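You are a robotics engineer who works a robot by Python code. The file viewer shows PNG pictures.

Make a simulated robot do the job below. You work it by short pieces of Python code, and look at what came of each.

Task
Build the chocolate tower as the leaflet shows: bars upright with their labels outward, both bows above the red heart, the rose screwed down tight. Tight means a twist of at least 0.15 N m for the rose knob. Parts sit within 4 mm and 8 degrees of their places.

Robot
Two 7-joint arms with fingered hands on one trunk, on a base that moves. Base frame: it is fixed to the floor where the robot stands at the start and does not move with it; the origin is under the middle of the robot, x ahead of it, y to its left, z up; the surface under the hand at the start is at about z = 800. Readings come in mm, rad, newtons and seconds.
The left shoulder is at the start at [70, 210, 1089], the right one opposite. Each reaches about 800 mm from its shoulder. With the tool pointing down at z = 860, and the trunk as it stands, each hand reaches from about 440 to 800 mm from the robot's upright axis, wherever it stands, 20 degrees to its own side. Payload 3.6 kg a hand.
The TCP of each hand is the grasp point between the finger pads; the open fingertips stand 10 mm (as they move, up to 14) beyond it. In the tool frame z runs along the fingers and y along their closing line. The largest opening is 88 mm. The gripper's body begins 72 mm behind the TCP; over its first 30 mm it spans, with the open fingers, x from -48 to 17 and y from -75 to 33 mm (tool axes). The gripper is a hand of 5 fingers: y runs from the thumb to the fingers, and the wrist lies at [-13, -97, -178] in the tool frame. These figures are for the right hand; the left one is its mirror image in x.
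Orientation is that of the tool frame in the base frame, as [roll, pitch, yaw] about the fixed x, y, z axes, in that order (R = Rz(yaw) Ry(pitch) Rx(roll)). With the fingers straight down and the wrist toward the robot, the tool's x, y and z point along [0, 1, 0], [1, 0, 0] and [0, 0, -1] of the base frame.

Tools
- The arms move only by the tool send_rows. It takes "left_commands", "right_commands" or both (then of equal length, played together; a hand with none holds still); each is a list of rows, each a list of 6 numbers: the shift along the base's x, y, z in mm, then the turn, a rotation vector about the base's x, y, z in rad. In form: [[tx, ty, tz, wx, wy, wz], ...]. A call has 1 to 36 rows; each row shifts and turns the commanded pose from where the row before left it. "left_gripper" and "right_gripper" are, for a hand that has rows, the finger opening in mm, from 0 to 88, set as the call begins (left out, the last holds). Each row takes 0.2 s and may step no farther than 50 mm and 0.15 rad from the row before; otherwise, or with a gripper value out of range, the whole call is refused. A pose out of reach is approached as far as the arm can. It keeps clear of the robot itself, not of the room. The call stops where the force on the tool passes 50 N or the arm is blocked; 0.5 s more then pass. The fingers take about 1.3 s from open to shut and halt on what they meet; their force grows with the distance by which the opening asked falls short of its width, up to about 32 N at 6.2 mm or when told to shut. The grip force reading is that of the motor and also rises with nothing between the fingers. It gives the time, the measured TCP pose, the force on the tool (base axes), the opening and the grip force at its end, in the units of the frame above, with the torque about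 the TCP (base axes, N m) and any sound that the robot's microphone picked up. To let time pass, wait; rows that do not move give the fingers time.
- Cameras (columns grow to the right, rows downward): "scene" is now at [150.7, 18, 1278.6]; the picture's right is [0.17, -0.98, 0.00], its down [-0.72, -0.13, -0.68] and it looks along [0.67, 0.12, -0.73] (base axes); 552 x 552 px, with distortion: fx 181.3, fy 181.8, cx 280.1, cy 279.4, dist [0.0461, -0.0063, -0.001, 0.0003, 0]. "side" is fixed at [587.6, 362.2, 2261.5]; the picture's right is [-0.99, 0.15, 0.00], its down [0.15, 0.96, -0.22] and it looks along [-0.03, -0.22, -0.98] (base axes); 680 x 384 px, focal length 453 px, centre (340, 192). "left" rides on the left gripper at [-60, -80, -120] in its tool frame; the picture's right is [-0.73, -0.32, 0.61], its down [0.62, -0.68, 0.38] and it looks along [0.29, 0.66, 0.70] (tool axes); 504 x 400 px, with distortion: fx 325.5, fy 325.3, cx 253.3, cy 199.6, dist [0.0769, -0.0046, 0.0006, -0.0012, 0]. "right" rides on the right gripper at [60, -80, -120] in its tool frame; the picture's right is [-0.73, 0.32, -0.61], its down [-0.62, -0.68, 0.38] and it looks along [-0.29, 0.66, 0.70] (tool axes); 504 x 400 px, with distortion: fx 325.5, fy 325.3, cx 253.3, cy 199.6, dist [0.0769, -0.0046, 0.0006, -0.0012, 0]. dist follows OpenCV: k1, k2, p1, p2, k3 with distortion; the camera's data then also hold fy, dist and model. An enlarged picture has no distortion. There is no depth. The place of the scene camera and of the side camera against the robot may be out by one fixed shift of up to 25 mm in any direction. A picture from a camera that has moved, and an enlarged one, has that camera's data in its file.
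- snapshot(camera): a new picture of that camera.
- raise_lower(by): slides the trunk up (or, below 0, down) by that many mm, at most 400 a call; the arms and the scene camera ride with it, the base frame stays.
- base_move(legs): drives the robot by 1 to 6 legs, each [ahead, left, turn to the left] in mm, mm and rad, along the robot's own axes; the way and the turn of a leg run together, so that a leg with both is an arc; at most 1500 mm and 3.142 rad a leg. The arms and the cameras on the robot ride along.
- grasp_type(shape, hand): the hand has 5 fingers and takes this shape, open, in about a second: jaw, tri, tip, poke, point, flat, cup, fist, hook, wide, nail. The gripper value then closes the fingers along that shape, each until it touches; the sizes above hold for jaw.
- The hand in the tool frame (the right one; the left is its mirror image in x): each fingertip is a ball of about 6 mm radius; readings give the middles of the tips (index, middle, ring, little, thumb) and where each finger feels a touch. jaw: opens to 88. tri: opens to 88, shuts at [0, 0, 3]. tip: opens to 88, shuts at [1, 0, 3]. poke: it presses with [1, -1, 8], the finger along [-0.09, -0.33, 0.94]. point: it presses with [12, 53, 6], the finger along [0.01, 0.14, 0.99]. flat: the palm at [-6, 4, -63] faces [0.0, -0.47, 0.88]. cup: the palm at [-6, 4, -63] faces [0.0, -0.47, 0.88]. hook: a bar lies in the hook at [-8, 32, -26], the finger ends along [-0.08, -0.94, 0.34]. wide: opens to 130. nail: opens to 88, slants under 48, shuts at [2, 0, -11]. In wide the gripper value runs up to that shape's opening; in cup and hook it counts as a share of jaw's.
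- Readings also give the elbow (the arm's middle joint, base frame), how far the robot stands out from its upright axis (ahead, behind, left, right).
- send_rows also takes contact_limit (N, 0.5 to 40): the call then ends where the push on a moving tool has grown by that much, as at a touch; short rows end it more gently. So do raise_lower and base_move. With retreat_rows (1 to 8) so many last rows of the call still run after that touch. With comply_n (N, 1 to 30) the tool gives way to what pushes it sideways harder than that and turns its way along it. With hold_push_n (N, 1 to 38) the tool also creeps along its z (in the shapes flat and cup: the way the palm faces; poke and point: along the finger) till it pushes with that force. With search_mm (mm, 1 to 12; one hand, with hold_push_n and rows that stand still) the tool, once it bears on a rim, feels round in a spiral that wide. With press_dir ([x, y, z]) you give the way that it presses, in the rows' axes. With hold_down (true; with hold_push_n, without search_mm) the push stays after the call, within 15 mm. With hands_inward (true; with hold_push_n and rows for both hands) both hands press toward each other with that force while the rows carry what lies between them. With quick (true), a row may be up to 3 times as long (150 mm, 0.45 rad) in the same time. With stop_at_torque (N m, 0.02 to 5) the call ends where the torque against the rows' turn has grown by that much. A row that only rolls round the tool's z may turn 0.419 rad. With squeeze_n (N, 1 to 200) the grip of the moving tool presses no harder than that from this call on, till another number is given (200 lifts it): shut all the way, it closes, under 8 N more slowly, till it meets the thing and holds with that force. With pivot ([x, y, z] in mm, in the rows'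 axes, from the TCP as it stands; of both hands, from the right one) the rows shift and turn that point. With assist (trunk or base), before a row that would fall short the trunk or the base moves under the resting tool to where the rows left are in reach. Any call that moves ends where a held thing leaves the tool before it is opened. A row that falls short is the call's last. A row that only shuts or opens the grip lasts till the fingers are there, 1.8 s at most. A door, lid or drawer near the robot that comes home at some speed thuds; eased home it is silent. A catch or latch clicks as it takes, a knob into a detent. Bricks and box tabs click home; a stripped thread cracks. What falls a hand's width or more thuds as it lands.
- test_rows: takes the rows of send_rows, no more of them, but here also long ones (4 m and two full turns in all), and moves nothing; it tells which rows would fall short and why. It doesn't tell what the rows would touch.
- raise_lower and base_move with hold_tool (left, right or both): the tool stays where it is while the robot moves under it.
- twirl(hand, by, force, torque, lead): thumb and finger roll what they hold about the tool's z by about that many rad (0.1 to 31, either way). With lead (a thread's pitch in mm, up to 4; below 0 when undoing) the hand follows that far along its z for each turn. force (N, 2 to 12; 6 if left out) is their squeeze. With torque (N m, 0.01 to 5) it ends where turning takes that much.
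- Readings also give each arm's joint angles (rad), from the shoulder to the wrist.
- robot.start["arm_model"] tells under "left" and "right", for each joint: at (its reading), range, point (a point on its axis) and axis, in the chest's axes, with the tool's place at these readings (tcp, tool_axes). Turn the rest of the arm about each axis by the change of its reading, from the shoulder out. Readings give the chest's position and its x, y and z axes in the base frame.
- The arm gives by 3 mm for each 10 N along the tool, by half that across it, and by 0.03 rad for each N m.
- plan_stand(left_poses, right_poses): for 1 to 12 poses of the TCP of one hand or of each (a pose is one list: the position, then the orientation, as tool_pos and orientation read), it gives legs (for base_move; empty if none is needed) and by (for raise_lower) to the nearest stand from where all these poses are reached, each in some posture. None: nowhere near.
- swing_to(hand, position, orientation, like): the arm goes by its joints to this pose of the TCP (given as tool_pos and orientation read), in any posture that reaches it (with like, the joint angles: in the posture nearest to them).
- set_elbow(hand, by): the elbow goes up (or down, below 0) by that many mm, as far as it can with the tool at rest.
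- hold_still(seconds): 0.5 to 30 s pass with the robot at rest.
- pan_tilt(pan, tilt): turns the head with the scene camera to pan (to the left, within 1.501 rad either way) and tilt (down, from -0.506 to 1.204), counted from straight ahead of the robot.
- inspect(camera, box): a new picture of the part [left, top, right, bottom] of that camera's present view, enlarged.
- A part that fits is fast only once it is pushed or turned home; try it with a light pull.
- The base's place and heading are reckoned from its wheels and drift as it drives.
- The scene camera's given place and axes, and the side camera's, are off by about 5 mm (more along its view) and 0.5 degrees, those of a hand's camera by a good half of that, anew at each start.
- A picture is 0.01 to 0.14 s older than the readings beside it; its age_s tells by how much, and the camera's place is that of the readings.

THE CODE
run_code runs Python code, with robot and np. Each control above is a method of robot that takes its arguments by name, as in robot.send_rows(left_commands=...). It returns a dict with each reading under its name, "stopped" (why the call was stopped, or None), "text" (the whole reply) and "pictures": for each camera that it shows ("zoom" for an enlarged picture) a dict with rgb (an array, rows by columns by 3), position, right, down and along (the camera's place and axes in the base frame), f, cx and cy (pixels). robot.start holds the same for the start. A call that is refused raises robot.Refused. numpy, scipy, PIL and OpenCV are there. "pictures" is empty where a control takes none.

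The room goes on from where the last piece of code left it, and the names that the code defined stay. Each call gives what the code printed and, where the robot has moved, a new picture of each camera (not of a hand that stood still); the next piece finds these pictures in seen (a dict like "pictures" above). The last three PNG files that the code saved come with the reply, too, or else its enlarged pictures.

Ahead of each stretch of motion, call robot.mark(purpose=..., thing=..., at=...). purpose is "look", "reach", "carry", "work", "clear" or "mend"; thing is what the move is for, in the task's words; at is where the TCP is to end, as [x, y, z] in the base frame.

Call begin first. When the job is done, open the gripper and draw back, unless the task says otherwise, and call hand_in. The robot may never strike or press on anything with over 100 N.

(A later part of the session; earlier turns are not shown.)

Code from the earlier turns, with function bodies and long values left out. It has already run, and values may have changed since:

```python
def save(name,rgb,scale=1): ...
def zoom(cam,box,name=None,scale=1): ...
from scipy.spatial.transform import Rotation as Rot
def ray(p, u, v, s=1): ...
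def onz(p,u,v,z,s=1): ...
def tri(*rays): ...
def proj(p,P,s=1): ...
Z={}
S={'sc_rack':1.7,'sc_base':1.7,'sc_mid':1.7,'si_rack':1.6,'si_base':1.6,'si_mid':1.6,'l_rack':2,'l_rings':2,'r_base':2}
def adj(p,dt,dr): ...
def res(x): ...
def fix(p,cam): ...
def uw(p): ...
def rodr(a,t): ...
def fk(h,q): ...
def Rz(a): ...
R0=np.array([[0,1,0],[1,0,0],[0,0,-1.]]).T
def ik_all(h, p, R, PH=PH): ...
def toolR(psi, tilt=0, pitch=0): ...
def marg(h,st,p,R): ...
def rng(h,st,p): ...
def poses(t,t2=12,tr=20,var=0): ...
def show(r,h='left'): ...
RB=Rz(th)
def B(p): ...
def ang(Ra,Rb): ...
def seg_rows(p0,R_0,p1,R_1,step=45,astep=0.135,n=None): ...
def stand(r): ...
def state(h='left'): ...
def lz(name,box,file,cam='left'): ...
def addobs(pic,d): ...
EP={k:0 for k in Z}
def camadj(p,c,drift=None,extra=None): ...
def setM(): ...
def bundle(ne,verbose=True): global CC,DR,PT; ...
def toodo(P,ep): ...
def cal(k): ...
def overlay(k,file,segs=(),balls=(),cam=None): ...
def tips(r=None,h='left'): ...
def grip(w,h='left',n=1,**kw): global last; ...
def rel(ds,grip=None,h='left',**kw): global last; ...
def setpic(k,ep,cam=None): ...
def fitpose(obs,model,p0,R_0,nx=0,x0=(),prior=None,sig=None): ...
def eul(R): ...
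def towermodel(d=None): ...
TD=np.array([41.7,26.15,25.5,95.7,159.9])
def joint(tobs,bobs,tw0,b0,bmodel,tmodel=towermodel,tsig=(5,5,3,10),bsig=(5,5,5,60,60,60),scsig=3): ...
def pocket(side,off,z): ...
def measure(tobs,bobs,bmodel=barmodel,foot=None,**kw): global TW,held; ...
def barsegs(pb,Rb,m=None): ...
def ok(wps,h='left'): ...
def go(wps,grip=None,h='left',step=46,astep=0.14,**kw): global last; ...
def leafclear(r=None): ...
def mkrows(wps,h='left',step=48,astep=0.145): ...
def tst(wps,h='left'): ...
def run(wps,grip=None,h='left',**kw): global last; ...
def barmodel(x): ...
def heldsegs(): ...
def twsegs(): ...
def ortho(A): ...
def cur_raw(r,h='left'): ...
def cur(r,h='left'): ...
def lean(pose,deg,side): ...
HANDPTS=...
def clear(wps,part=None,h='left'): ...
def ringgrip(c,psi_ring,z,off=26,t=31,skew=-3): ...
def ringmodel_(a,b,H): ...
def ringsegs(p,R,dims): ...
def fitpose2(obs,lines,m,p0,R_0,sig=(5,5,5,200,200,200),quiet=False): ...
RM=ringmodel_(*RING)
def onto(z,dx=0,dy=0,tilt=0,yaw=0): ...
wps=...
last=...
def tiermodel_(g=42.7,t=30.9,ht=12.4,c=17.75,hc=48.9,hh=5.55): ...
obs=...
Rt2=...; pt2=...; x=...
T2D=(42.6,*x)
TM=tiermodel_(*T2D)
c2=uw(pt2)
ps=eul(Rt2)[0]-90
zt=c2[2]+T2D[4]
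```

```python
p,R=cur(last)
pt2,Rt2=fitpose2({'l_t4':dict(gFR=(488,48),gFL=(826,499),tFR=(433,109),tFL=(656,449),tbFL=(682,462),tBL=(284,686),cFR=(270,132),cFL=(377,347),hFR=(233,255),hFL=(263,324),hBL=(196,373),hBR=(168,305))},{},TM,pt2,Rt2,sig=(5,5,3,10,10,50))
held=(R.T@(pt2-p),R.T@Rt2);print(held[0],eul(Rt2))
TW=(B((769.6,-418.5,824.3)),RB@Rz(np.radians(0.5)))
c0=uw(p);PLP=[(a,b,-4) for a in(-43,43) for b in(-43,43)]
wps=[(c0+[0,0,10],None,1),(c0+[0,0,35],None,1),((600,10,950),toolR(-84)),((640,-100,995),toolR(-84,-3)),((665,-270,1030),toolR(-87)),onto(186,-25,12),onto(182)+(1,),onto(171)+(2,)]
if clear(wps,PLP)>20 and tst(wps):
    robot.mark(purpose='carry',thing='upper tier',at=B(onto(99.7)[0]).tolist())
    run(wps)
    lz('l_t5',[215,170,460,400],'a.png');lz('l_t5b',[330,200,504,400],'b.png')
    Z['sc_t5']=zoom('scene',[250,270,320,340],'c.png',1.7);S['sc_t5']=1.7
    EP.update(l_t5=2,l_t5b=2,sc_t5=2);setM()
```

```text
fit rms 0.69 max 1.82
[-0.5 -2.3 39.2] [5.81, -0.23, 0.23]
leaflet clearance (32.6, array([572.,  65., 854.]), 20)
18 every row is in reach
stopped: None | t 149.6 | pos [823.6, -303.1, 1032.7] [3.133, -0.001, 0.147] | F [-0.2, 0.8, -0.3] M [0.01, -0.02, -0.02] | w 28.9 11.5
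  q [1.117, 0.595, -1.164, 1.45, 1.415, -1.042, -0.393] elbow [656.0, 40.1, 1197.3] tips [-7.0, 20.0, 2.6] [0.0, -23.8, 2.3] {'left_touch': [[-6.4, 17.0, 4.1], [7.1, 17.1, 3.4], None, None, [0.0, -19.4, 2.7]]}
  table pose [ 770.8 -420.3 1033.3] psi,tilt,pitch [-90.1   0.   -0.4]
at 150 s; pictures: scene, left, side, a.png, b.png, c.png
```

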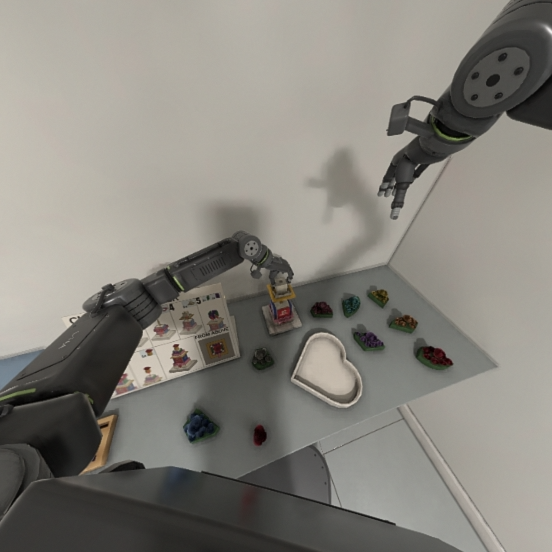

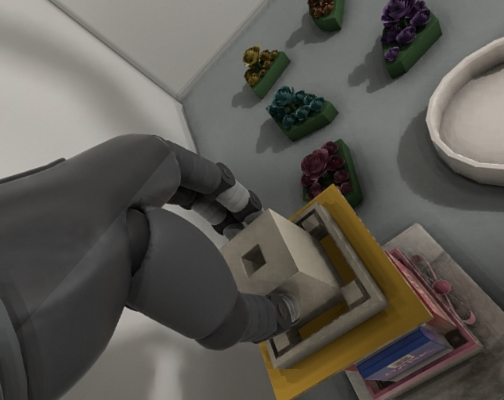

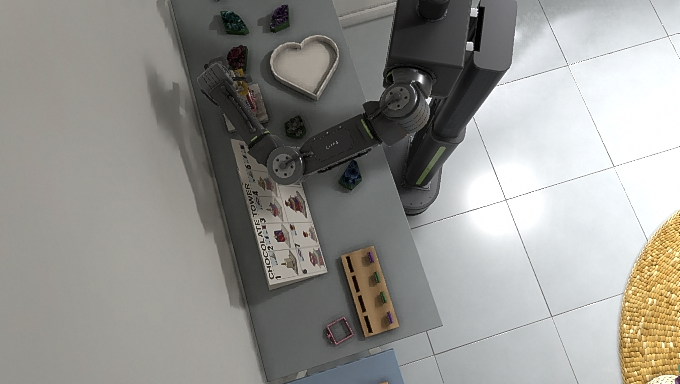

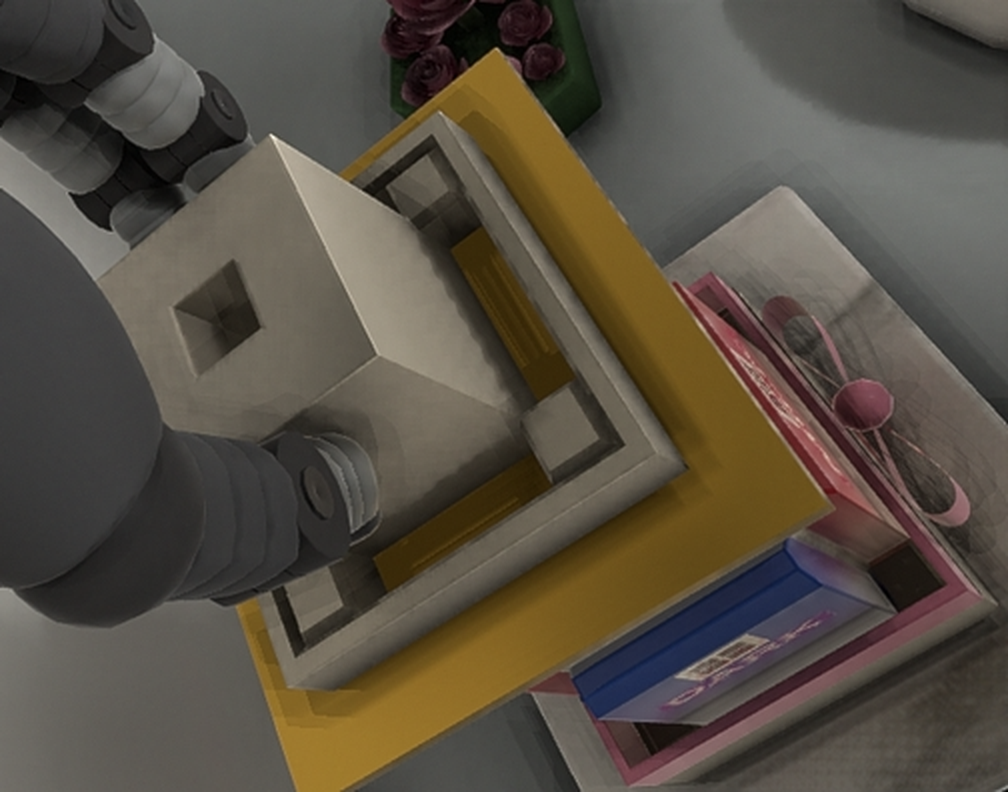

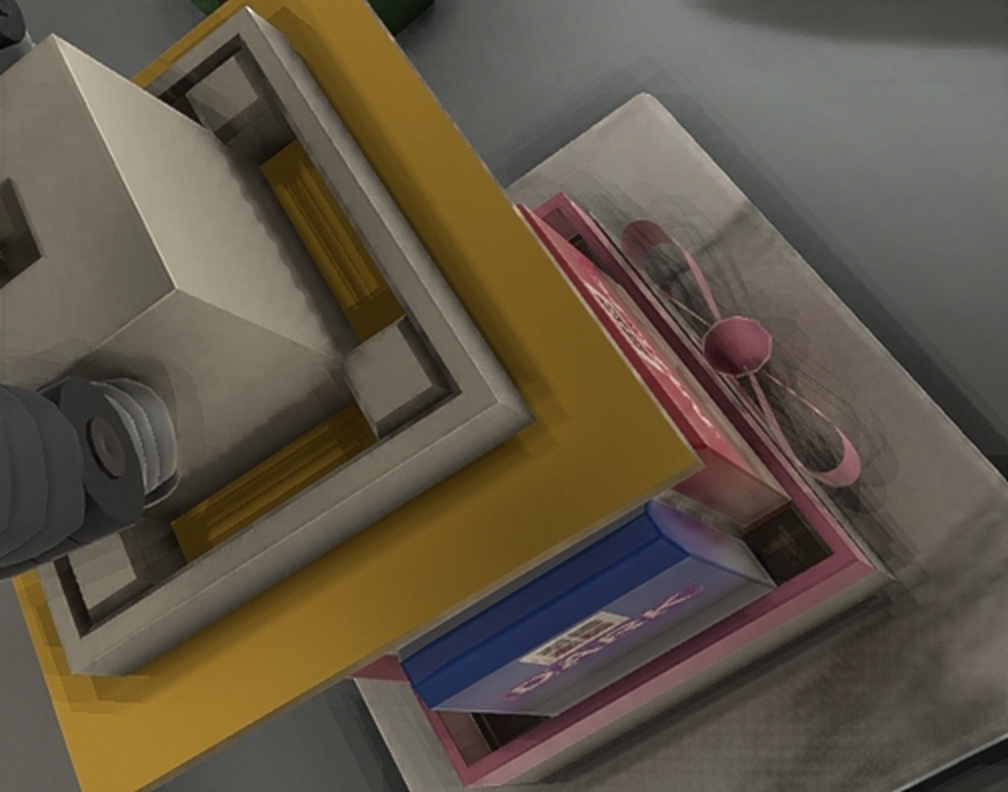

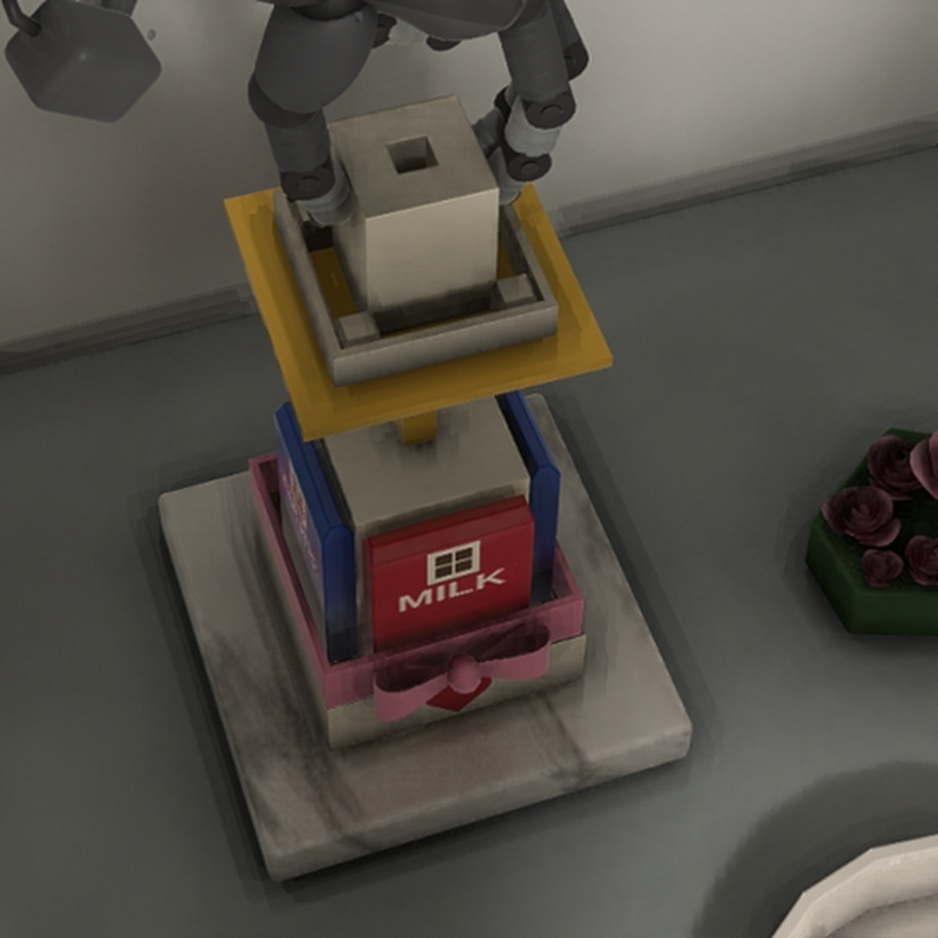

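```python
for k in('l_r7','sc_tw18'): EP[k]=2
S['sc_tw18']=1.7;setM()
TWs=TW
tw_,rg_=joint({'l_r7':dict(tray_FR=(485,238),tray_FL=(708,581),trayb_FL=(808,565)),'sc_tw18':dict(tray_FL=(309,618),tray_FR=(608,533),trayb_FL=(313,664),trayb_FR=(606,580),core_FL=(340,404),core_BL=(281,239),core_BR=(477,191),core_FR=(543,349),rodtip=(410,136))},
   {'l_r7':dict(oFR=(409,238),oFL=(611,598),obFL=(708,583)),'sc_tw18':dict(oFL=(305,571),oFR=(605,488),oBL=(217,327),obFL=(308,616))},TW,(TW[0]+[0,0,25.5],TW[1]),lambda x:RM,bsig=(3,3,0.5,3,3,50),scsig=5)
rel_=(tw_[1].T@(rg_[0]-tw_[0]),tw_[1].T@rg_[1]);print(rel_[0],np.degrees(Rot.from_matrix(rel_[1]).as_rotvec()))
tm0=towermodel
def towermodel2():
    m=tm0()
    for n,v in RM.items(): m['r_'+n]=tuple(rel_[0]+rel_[1]@np.array(v,float))
    return m
tobs={'l_t5':dict(r_oFR=(711,272),r_oFL=(968,592),r_oBL=(629,785)),'l_t5b':dict(r_oFR=(560,192),r_oFL=(862,561),r_oBL=(468,786)),
 'sc_t5':dict(r_oFL=(324,669),r_oFR=(583,597),r_oBL=(249,460),tray_FL=(328,708),trayb_FL=(333,748),tray_FR=(585,634),trayb_FR=(583,676),core_FL=(355,527),core_FR=(529,480))}
bobs={'l_t5':dict(gFR=(496,48),gFL=(829,507),tFR=(439,111),tFL=(660,453),tbFL=(687,467),tBL=(288,690),cFR=(273,135),cFL=(377,353),hFR=(234,258),hFL=(263,328),hBL=(197,376),hBR=(171,307)),
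 'sc_t5':dict(gFL=(305,437),gFR=(611,355),gBL=(224,199),cFL=(365,219),cFR=(498,186),cBR=(457,97),tFL=(333,358),tFR=(558,302))}
measure(tobs,bobs,bmodel=lambda x:TM,tmodel=towermodel2,foot=[0,0,0],tsig=(3,3,2,6),bsig=(3,3,3,40,40,40))
```

```text
l_r7 {'tray_FR': [-0.1, -0.1], 'tray_FL': [-0.0, -0.1], 'trayb_FL': [0.5, 0.0]}
  sc_tw18 {'tray_FL': [-0.1, -0.3], 'tray_FR': [-0.1, -0.4], 'trayb_FL': [-0.6, 0.5], 'trayb_FR': [-0.9, 0.4], 'core_FL': [1.0, -0.7], 'core_BL': [0.9, 0.5], 'core_BR': [-0.5, 0.3], 'core_FR': [-0.1, -0.3], 'rodtip': [0.4, -0.6]}
  l_r7 {'oFR': [-0.3, 0.2], 'oFL': [0.2, -0.1], 'obFL': [-0.4, 0.1]}
  sc_tw18 {'oFL': [0.1, 1.2], 'oFR': [-0.1, 0.2], 'oBL': [0.2, -0.2], 'obFL': [-0.2, -0.2]}
tower [ 771.2 -419.   823.8] [0.37, 0.0, 0.0] | part [ 771.2 -417.7  849.7] [0.86, 0.04, 0.03] | scene shift [ 3.   0.7 -1.4]
[-0.   1.3 25.9] [0.  0.  0.5]
  l_t5 {'r_oFR': [0.2, 0.0], 'r_oFL': [0.3, -0.5], 'r_oBL': [-0.1, 0.2]}
  l_t5b {'r_oFR': [0.5, 0.1], 'r_oFL': [-0.5, -0.2], 'r_oBL': [-0.5, 0.1]}
  sc_t5 {'r_oFL': [0.5, 1.3], 'r_oFR': [-0.4, 0.2], 'r_oBL': [0.2, -0.2], 'tray_FL': [0.1, 0.2], 'trayb_FL': [-0.8, 0.7], 'tray_FR': [-0.1, 0.1], 'trayb_FR': [-0.8, 0.2], 'core_FL': [0.8, -0.8], 'core_FR': [-0.3, -0.8]}
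  l_t5 {'gFR': [0.1, 0.1], 'gFL': [0.2, -0.2], 'tFR': [-0.3, 0.0], 'tFL': [-0.4, -0.0], 'tbFL': [0.5, 0.4], 'tBL': [-0.2, -0.3], 'cFR': [-0.3, -0.1], 'cFL': [0.3, 0.1], 'hFR': [-0.0, -0.2], 'hFL': [0.1, -0.0], 'hBL': [0.0, 0.4], 'hBR': [0.1, -0.0]}
  sc_t5 {'gFL': [0.0, -1.2], 'gFR': [0.1, 0.2], 'gBL': [0.2, 0.3], 'cFL': [0.4, -0.1], 'cFR': [0.0, 0.5], 'cBR': [-0.4, -0.8], 'tFL': [0.5, -0.0], 'tFR': [-0.3, 0.4]}
tower [ 770.5 -418.6  824.6] [0.59, 0.0, 0.0] | part [ 769.9 -417.6  993.9] [-0.27, 0.22, 0.13] | scene shift [1.2 0.9 0.4]
foot in tool [-0.9 -3.  39.4] foot in tower [ -0.6   1.  169.3] top in tower [ -0.6   1.  169.3]
at 150 s; pictures: none, as the robot has not moved
```

```python
run([onto(165)+(2,),onto(141)+(6,),onto(106)+(7,),onto(97.5)+(4,)],contact_limit=4)
p,R=cur(last);print('tier in tower',TW[1].T@(p+R@held[0]-TW[0]))
lz('l_t6',[215,170,490,400],'a.png')
Z['sc_t6']=zoom('scene',[250,270,320,340],'c.png',1.7)
```

```text
stopped: None | t 153.8 | pos [824.2, -303.5, 963.3] [3.133, -0.006, 0.162] | F [0.0, 1.4, 0.6] M [0.02, -0.02, -0.06] | w 28.9 12.0
  q [1.023, 0.553, -1.213, 1.349, 1.381, -0.906, -0.464] elbow [645.0, 33.3, 1173.8] tips [-7.0, 20.0, 2.6] [-1.2, -22.8, 2.6] {'left_touch': [[-7.9, 17.3, 2.6], [7.0, 16.5, 2.7], None, None, [-0.5, -18.9, 2.8]]}
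  table pose [ 770.  -422.2  962.8] psi,tilt,pitch [-89.3   0.3  -0.5]
tier in tower [-1.2 -0.9 98.8]
at 154 s; pictures: scene, left, side, a.png, c.png
```

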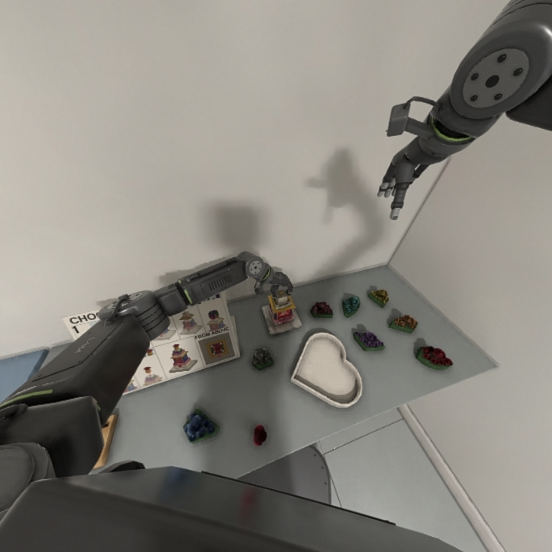

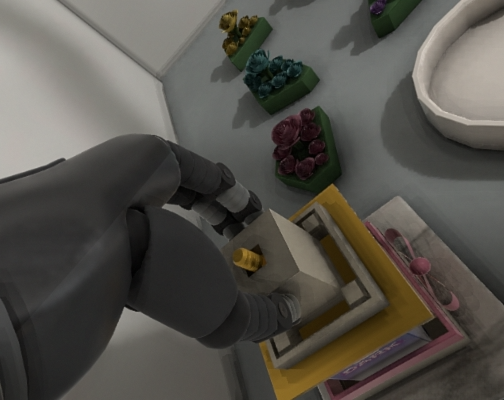

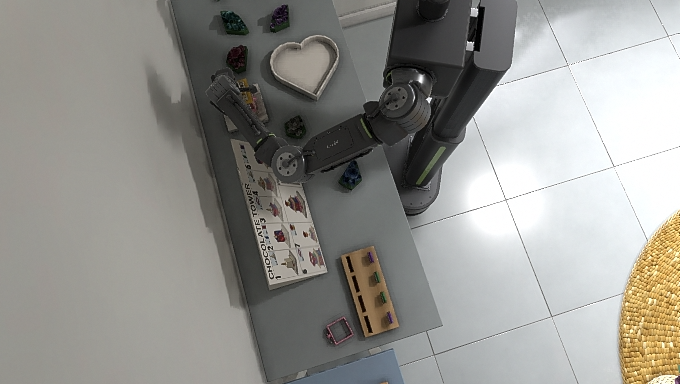

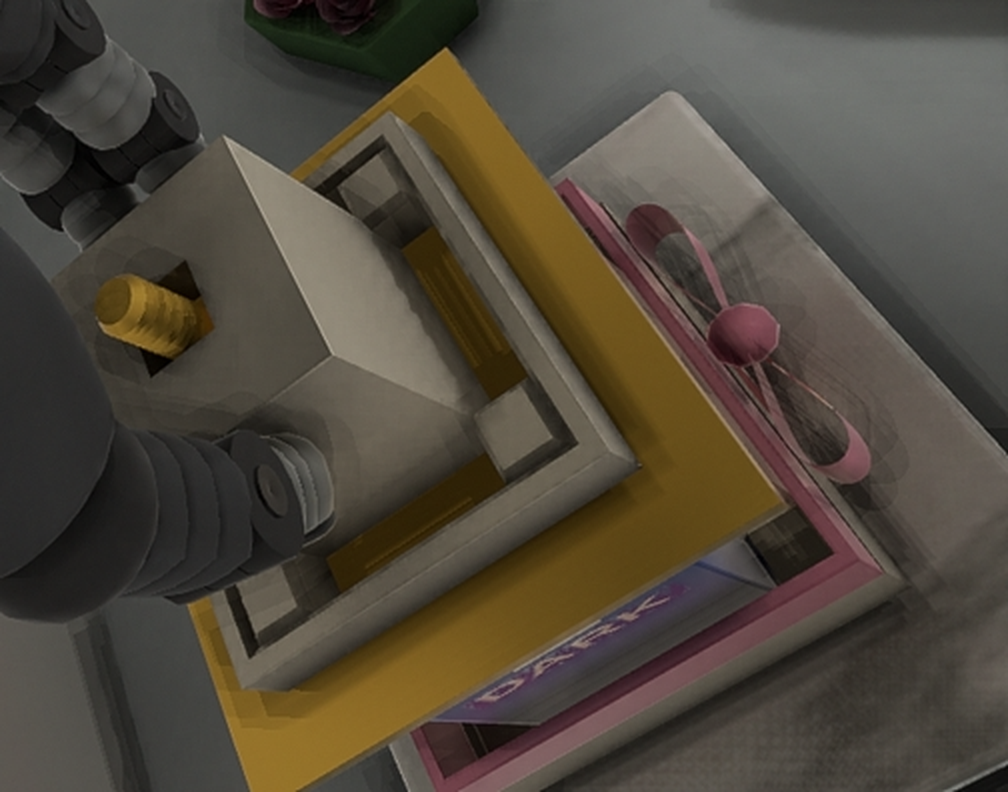

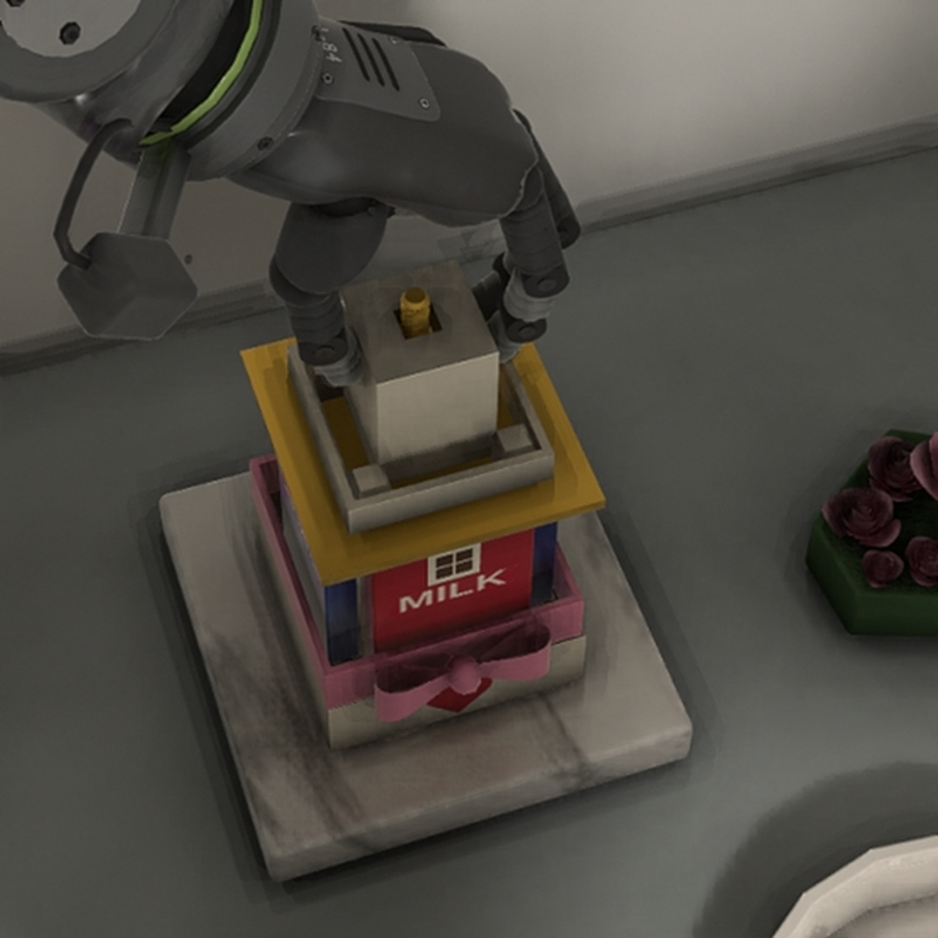

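```python
robot.mark(purpose='clear',thing='upper tier',at=B((768,-420,1005)).tolist())
grip(52)
wps=[((769,-421,1000),None,2),((735,-350,1015),toolR(-76,-4)),((675,-200,990),toolR(-50,-8)),((660,0,980),toolR(-12,-12)),((610,180,950),toolR(36,-10)),((525,365,905),toolR(82,-8)),((510,386.5,888),toolR(90,-8),2),((510,386.5,876),toolR(90,-8),1)]
if clear(wps)>20 and tst(wps):
    robot.mark(purpose='reach',thing='purple bar (back)',at=B((510,386.5,847)).tolist())
    run(wps)
    if last['stopped'] is None:
        last=robot.grasp_type(shape='tip',hand='left');show(last);state()
        lz('l_p1',[240,200,390,360],'a.png');EP['l_p1']=2;setM()
        Z['sc_t7']=zoom('scene',[250,270,320,340],'c.png',1.7);S['sc_t7']=1.7
```

```text
stopped: None | t 155.7 | pos [823.8, -304.9, 963.0] [3.133, -0.006, 0.162] | F [-0.5, 0.2, 0.3] M [-0.03, 0.01, -0.02] | w 52.4 0.1
  q [1.021, 0.555, -1.213, 1.349, 1.379, -0.904, -0.464] elbow [645.0, 33.3, 1173.8] tips [-7.0, 32.2, 2.5] [0.5, -31.3, 3.5] {}
  table pose [ 770.1 -421.8  963.5] psi,tilt,pitch [-89.3   0.3  -0.4]
leaflet clearance (22.3, array([ 686., -227.,  995.]), 5)
28 every row is in reach
stopped: None | t 162.5 | pos [448.2, 457.2, 872.9] [-3.137, 0.141, -2.997] | F [0.4, -0.6, -0.3] M [0.03, -0.03, 0.01] | w 52.4 0.1
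  q [1.422, 2.173, -2.546, 1.599, 0.382, -0.613, 2.562] elbow [308.1, 281.8, 1306.5] tips [-7.0, 32.2, 2.5] [0.5, -31.3, 3.5] {}
  table pose [509.5 387.5 874.5] psi,tilt,pitch [89.9 -8.3  0.3]
stopped: None | t 163.4 | pos [448.1, 457.0, 872.9] [-3.137, 0.141, -2.997] | F [-0.3, 0.6, -0.3] M [0.02, -0.02, 0.0] | w 75.4 0.0
  q [1.422, 2.173, -2.546, 1.6, 0.382, -0.613, 2.562] elbow [308.1, 281.8, 1306.5] tips [-0.1, 48.9, 2.2] [0.4, -50.2, 1.2] {}
  table pose [509.4 387.4 874.5] psi,tilt,pitch [89.9 -8.3  0.3]
at 164 s; pictures: scene, left, side, a.png, c.png
```

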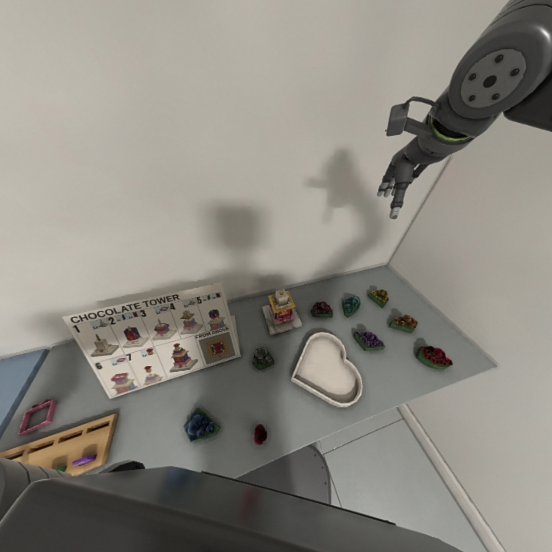

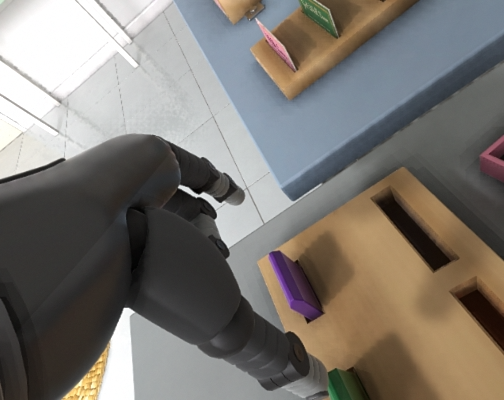

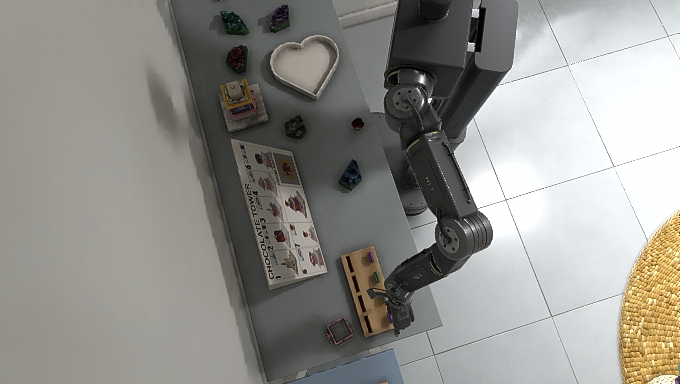

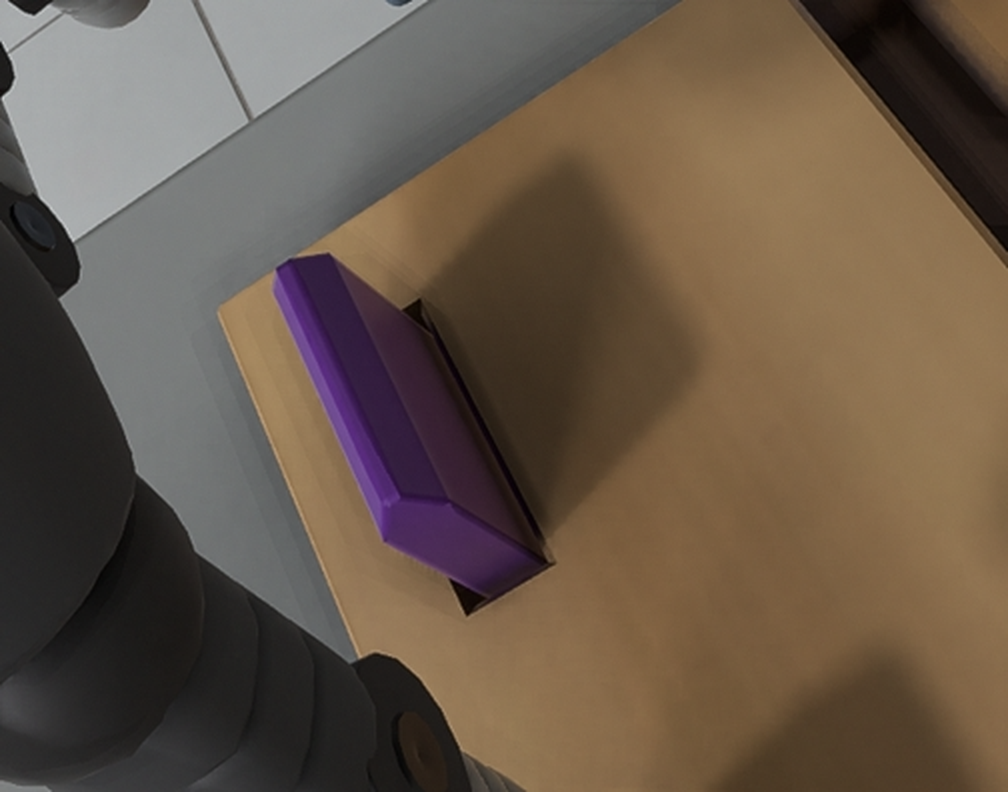

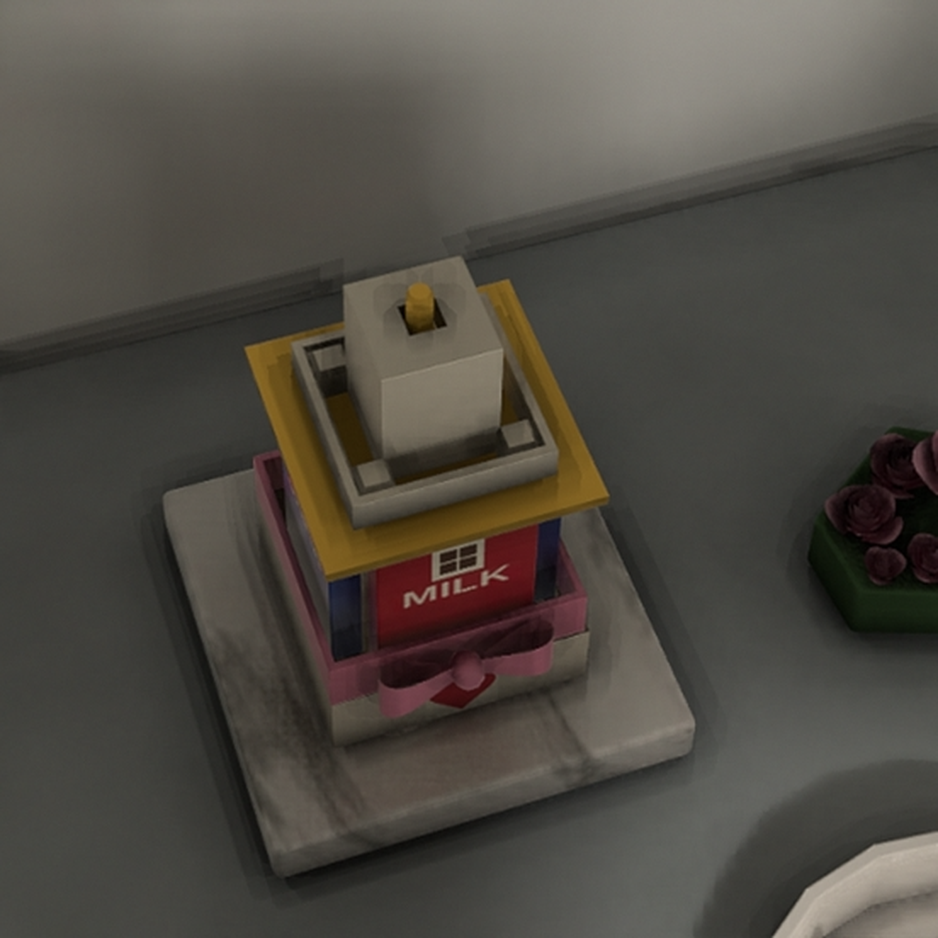

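```python
q=cal('l_p1')
for n,uv,zz in [('rgR',(384,510),851.6),('bkR',(399,496),851.6),('rgL',(277,270),851.6),('bkL',(290,259),851.6),('cbR',(450,501),847.6),('cbL',(330,254),847.6),('chR',(385,541),847.6),
  ('slot bR',(555,563),824.1),('slot fR',(468,616),824.1),('slot bL',(420,299),824.1),('bar at slot fR',(488,598),823),('bar at slot bR',(545,561),823)]:
    print(n,uw(onz(q,*uv,zz,2)))
```

```text
rgR [507.1 373.5 851.6]
bkR [509.1 374.  851.6]
rgL [507.3 403.6 851.6]
bkL [509.2 403.8 851.6]
cbR [512.6 372.5 847.6]
cbL [512.6 404.  847.6]
chR [504.7 372.4 847.6]
slot bR [514.4 370.2 824.1]
slot fR [503.  370.  824.1]
slot bL [514.6 406.1 824.1]
bar at slot fR [505.6 371.  823. ]
bar at slot bR [513.3 371.3 823. ]
at 164 s; pictures: none, as the robot has not moved
```

```python
HS,TS,WS=45.0,8.0,16.0
def smodel(x=()):
    H=x[0] if len(x) else HS;T=TS;w=WS
    return dict(chR=(0,-w+.3,-4),chL=(0,w-.3,-4),cbR=(T,-w+.3,-4),cbL=(T,w-.3,-4),bkR=(5,-w+1.1,0),bkL=(5,w-1.1,0),rgR=(3,-w+1.1,0),rgL=(3,w-1.1,0),botL=(0,w,-H),botR=(0,-w,-H),botLb=(T,w,-H),botRb=(T,-w,-H))
Rp=toolR(90,-8)
run([((508,388.2,862),Rp,4),((508,388.2,847.6),Rp,3)],grip=41,contact_limit=3)
print([uw(t) for t in tips()][::4])
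if last['stopped'] is None:
    grip(0,squeeze_n=10)
    p,R=cur(last);c0=uw(p)
    top=p+B((0.5,0,4.0));held=(R.T@(top+RB@[0,0,-HS]-p),R.T@RB)
    lz('l_p2',[215,190,365,345],'a.png');EP['l_p2']=2;setM()
```

```text
stopped: None | t 168.5 | pos [446.9, 457.1, 848.2] [3.141, 0.134, -2.99] | F [-0.3, 0.9, 0.8] M [0.0, -0.01, 0.0] | w 41.0 0.1
  q [1.754, 2.358, -2.567, 1.52, 0.389, -0.712, 2.211] elbow [260.8, 260.8, 1247.5] tips [-0.1, 26.5, 2.6] [-0.4, -27.2, 3.1] {}
  table pose [507.4 386.7 847.5] psi,tilt,pitch [90.2 -7.7 -0.1]
[array([507.8, 413.2, 845. ]), array([508.3, 359.5, 844.4])]
stopped: None | t 170.1 | pos [447.1, 457.4, 848.1] [3.141, 0.134, -2.99] | F [0.0, 0.2, -0.4] M [-0.01, 0.01, 0.01] | w 27.7 9.7
  q [1.754, 2.358, -2.567, 1.52, 0.387, -0.712, 2.211] elbow [264.6, 259.6, 1247.3] tips [-0.4, 19.3, 2.2] [0.2, -20.2, 2.2] {'left_touch': [[-0.4, 15.4, 3.0], None, None, None, [0.1, -15.4, 1.9]]}
  table pose [507.7 387.  847.4] psi,tilt,pitch [90.2 -7.7 -0.2]
at 170 s; pictures: scene, left, side, a.png
```

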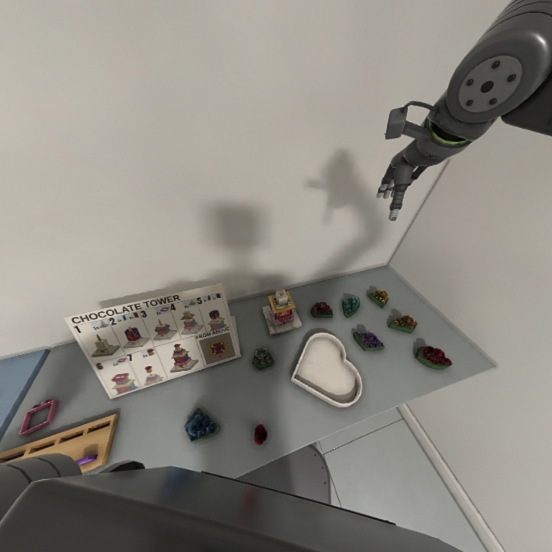

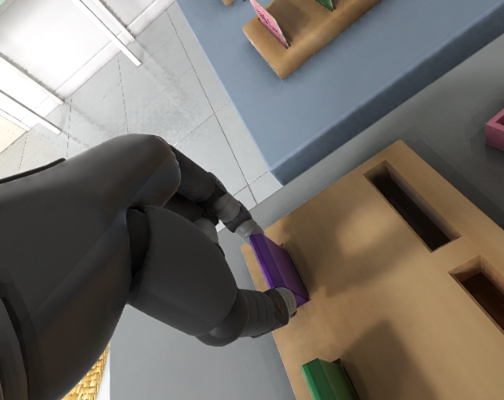

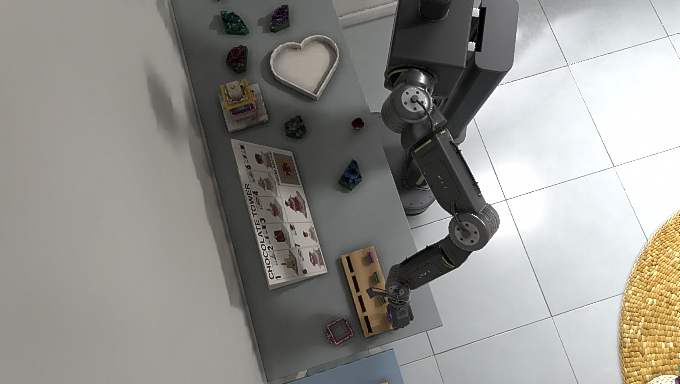

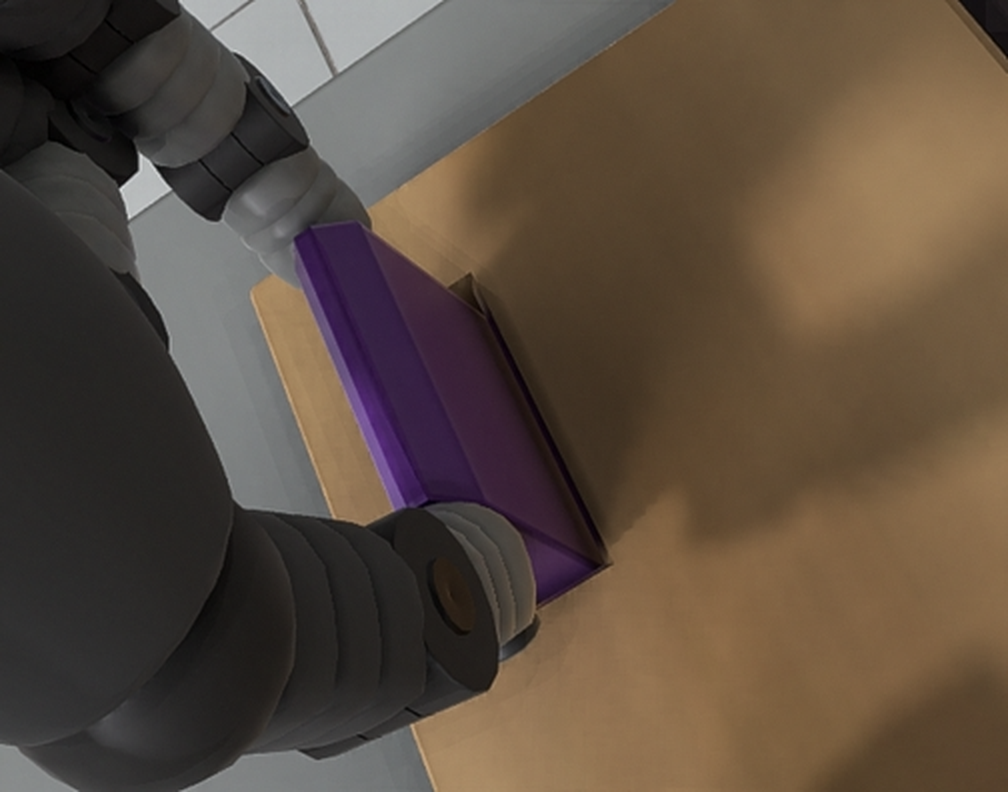

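```python
import inspect as _i
print(TS,WS,HS,TD)
print(last['text'][:900])
s=robot.snapshot(camera='left')['pictures']['left'];save('a.png',s['rgb'],1.5)
s=robot.snapshot(camera='scene')['pictures']['scene'];save('b.png',s['rgb'],1.5)
```

```text
8.0 16.0 45.0 [ 41.7  26.1  25.5  95.7 159.9]
clock: 170.1
left_tool_pos: [447.1, 457.4, 848.1]
left_orientation: [3.141, 0.134, -2.99]
left_wrist_force: [0.0, 0.2, -0.4]
left_mean force: [-0.02, 0.63, -0.02]
left_moment: [-0.01, 0.01, 0.01]
left_gripper_width: 27.7
left_gripper_force: 9.7
left_shape: tip
left_fingertips: [[-0.4, 19.3, 2.2], [8.2, -3.0, -45.4], [21.2, -6.1, -51.4], [29.9, -6.6, -55.9], [0.2, -20.2, 2.2]]
left_touch: [[-0.4, 15.4, 3.0], -, -, -, [0.1, -15.4, 1.9]]
left_joint angles: [1.754, 2.358, -2.567, 1.52, 0.387, -0.712, 2.211]
left_elbow: [264.6, 259.6, 1247.3]
right_tool_pos: [723.6, -501.8, 1344.4]
right_orientation: [-3.139, 0.002, 1.246]
right_wrist_force: [-0.7, -0.1, 0.2]
right_mean force: [0.12, -0.08, 0.09]
right_moment: [-0.02, 0.01, 0.01]
right_gripper_width: 87.6
right_gripper_force: 0.0
right_shape: jaw
right_fingertips: [[4.1, 48.9, 1.8], [-8.4, 49.9, 2.6], [-22.8, 49.7, -0.4], [-35.8, 48.1, -15.3]
at 170 s; pictures: a.png, b.png
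```

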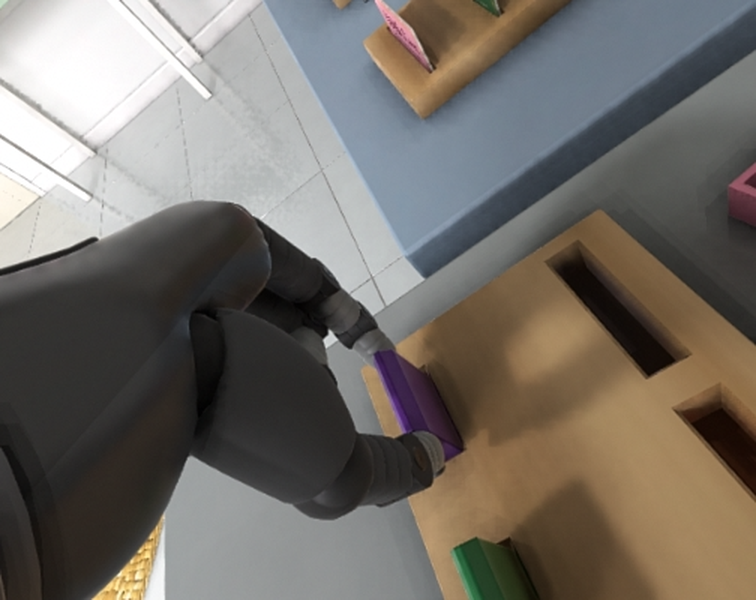

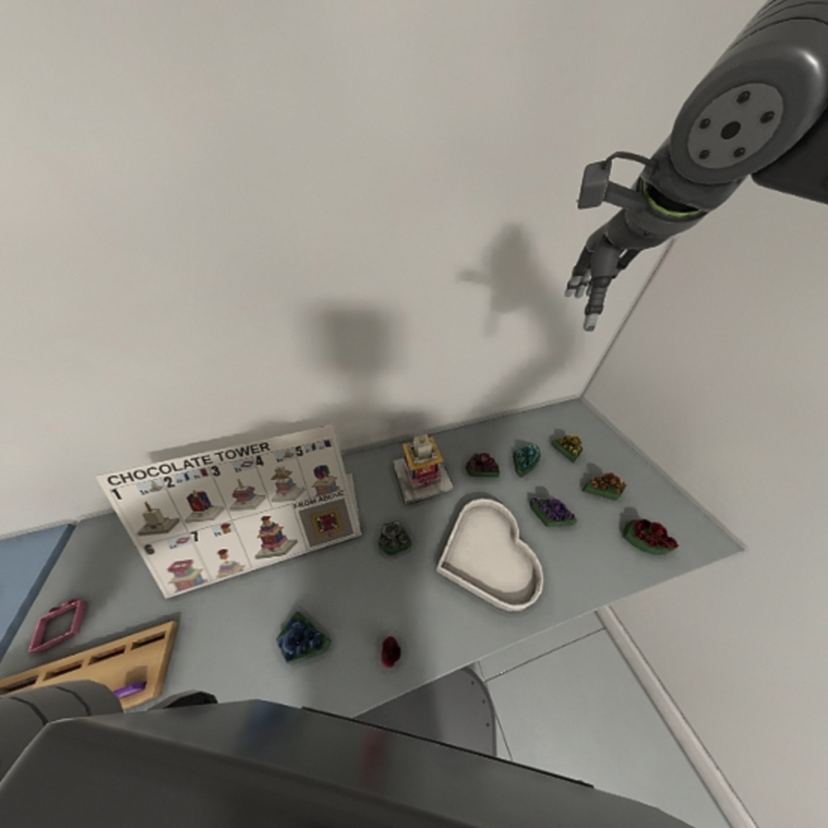

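```python
pp,Rp_=pocket('back',22.2,99.5);print(pp,Rot.from_matrix(Rp_@R0.T).as_euler('ZXY',degrees=True))
hv,Rh=pocket('back',25,153);print(hv)
p_now=uw(cur(last)[0])
wps=[(p_now+[0,0,14],None),(p_now+[0,0,40],None),((540,365,930),toolR(85,-8)),((595,290,975),toolR(70,-8)),((640,150,990),toolR(30,-10)),((662,0,990),toolR(-15,-15)),((685,-200,1000),toolR(-55,-10)),((745,-350,1025),toolR(-84,-8)),((hv[0],hv[1]+30,hv[2]+3),Rh),(hv,Rh)]
tst(wps);clear(wps,[[0,0,0]])
zoom('scene',[160,280,250,370],'a.png',1.5);
```

```text
[ 793.2 -418.4  965.1] [-89.2  -7.7  -0.2]
[ 796.  -418.4 1018.6]
30 every row is in reach
leaflet clearance (17.5, array([ 690., -214., 1002.]), 5)
at 170 s; pictures: scene, side, a.png
```

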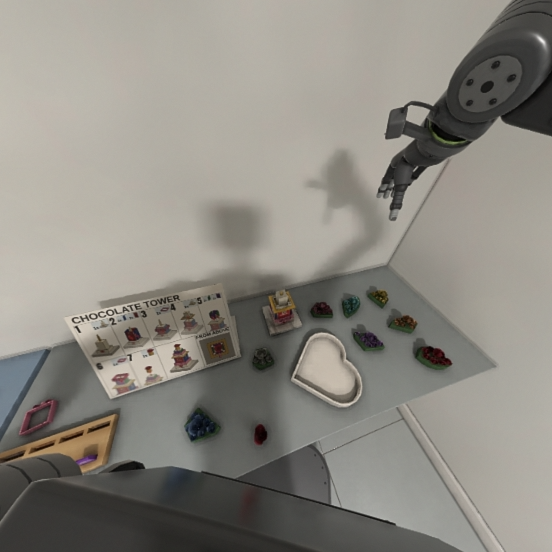

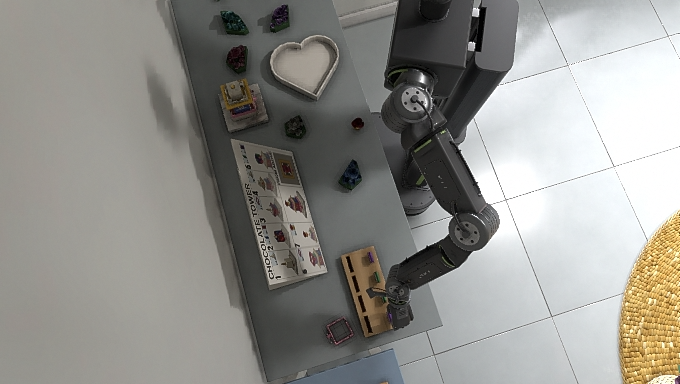

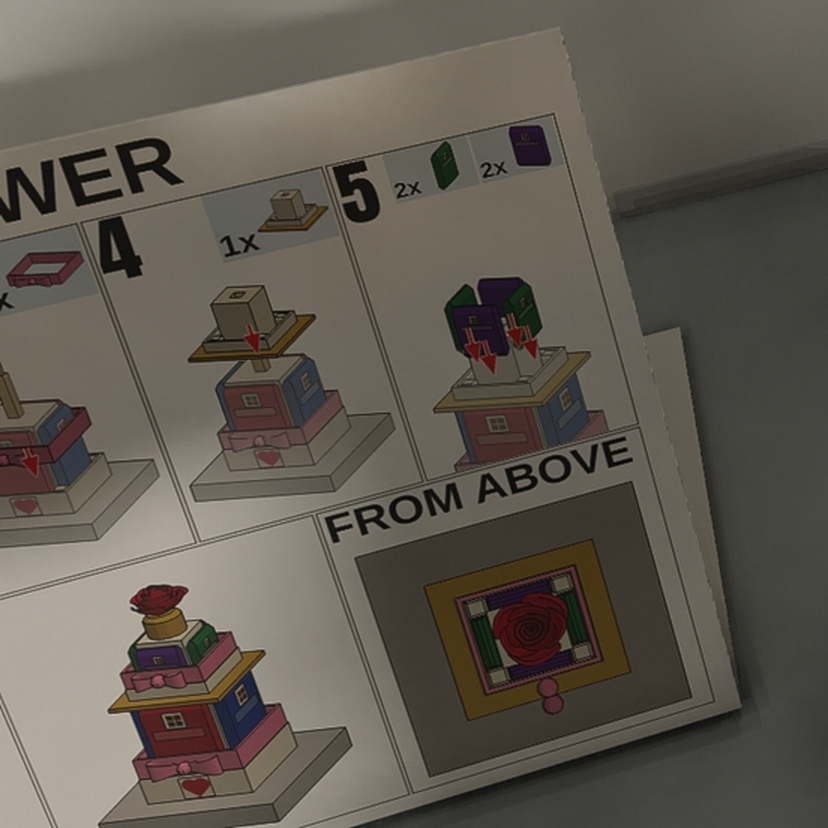

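```python
print(HANDPTS)
for v in [[((662,0,990),toolR(-15,-15)),((675,-205,1000),toolR(-52,-10)),((745,-355,1025),toolR(-80,-8))],
          [((660,0,990),toolR(-15,-15)),((672,-215,1003),toolR(-48,-10)),((745,-360,1025),toolR(-80,-8))]]:
    w2=wps[:5]+v+wps[8:]
    tst(w2);clear(w2,[[0,0,0]])
```

```text
[[ -20.  -45.  -30.]
 [ -20.   40.  -30.]
 [ -20.  -75. -100.]
 [ -20.   33.  -75.]
 [  48.  -45.  -30.]
 [  48.   40.  -30.]
 [  48.  -75. -100.]
 [  48.   33.  -75.]
 [   0.   38.    8.]
 [   0.  -38.    8.]
 [ -78.  -98. -145.]
 [ -78.  -98. -108.]
 [ -78.  -62. -145.]
 [ -78.  -62. -108.]
 [ -42.  -98. -145.]
 [ -42.  -98. -108.]
 [ -42.  -62. -145.]
 [ -42.  -62. -108.]]
30 every row is in reach
leaflet clearance (25.5, array([ 681., -218., 1002.]), 5)
30 every row is in reach
leaflet clearance (29.9, array([ 678., -227., 1005.]), 5)
at 170 s; pictures: scene, side
```

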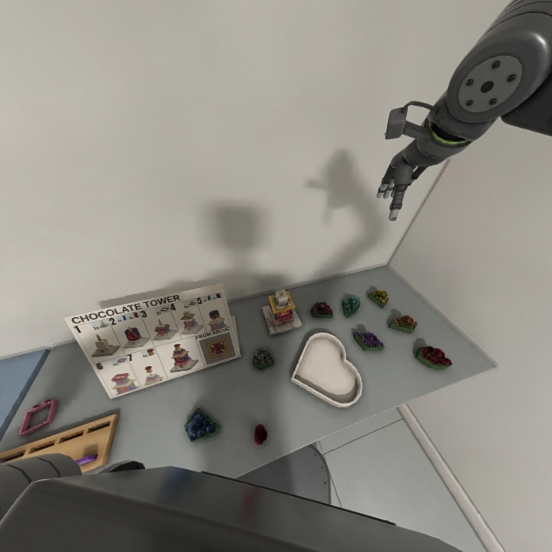

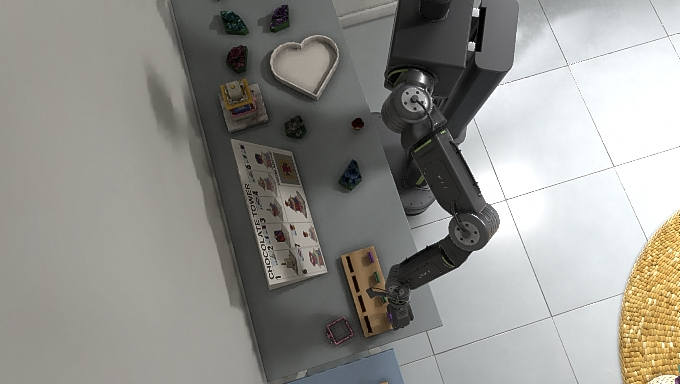

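```python
robot.mark(purpose='carry',thing='small purple bar (back)',at=B(pp).tolist())
run([(p_now+[0,0,12],None),(p_now+[0,0,45],None,2)])
lz('l_s1a',[200,190,360,350],'a.png');EP['l_s1a']=2;setM()
```

```text
stopped: None | t 171.3 | pos [446.2, 460.2, 892.0] [3.141, 0.134, -2.99] | F [-0.1, -0.5, 0.4] M [-0.03, 0.0, -0.01] | w 27.8 9.4
  q [1.588, 2.377, -2.416, 1.644, 0.471, -0.74, 2.176] elbow [251.7, 260.0, 1284.7] tips [-0.4, 19.3, 2.2] [-0.7, -19.8, 1.7] {'left_touch': [[0.4, 16.8, 3.3], None, None, None, [-1.1, -16.0, 1.9]]}
  table pose [508.9 387.7 893.3] psi,tilt,pitch [90.2 -7.8 -0.2]
at 171 s; pictures: scene, left, side, a.png
```

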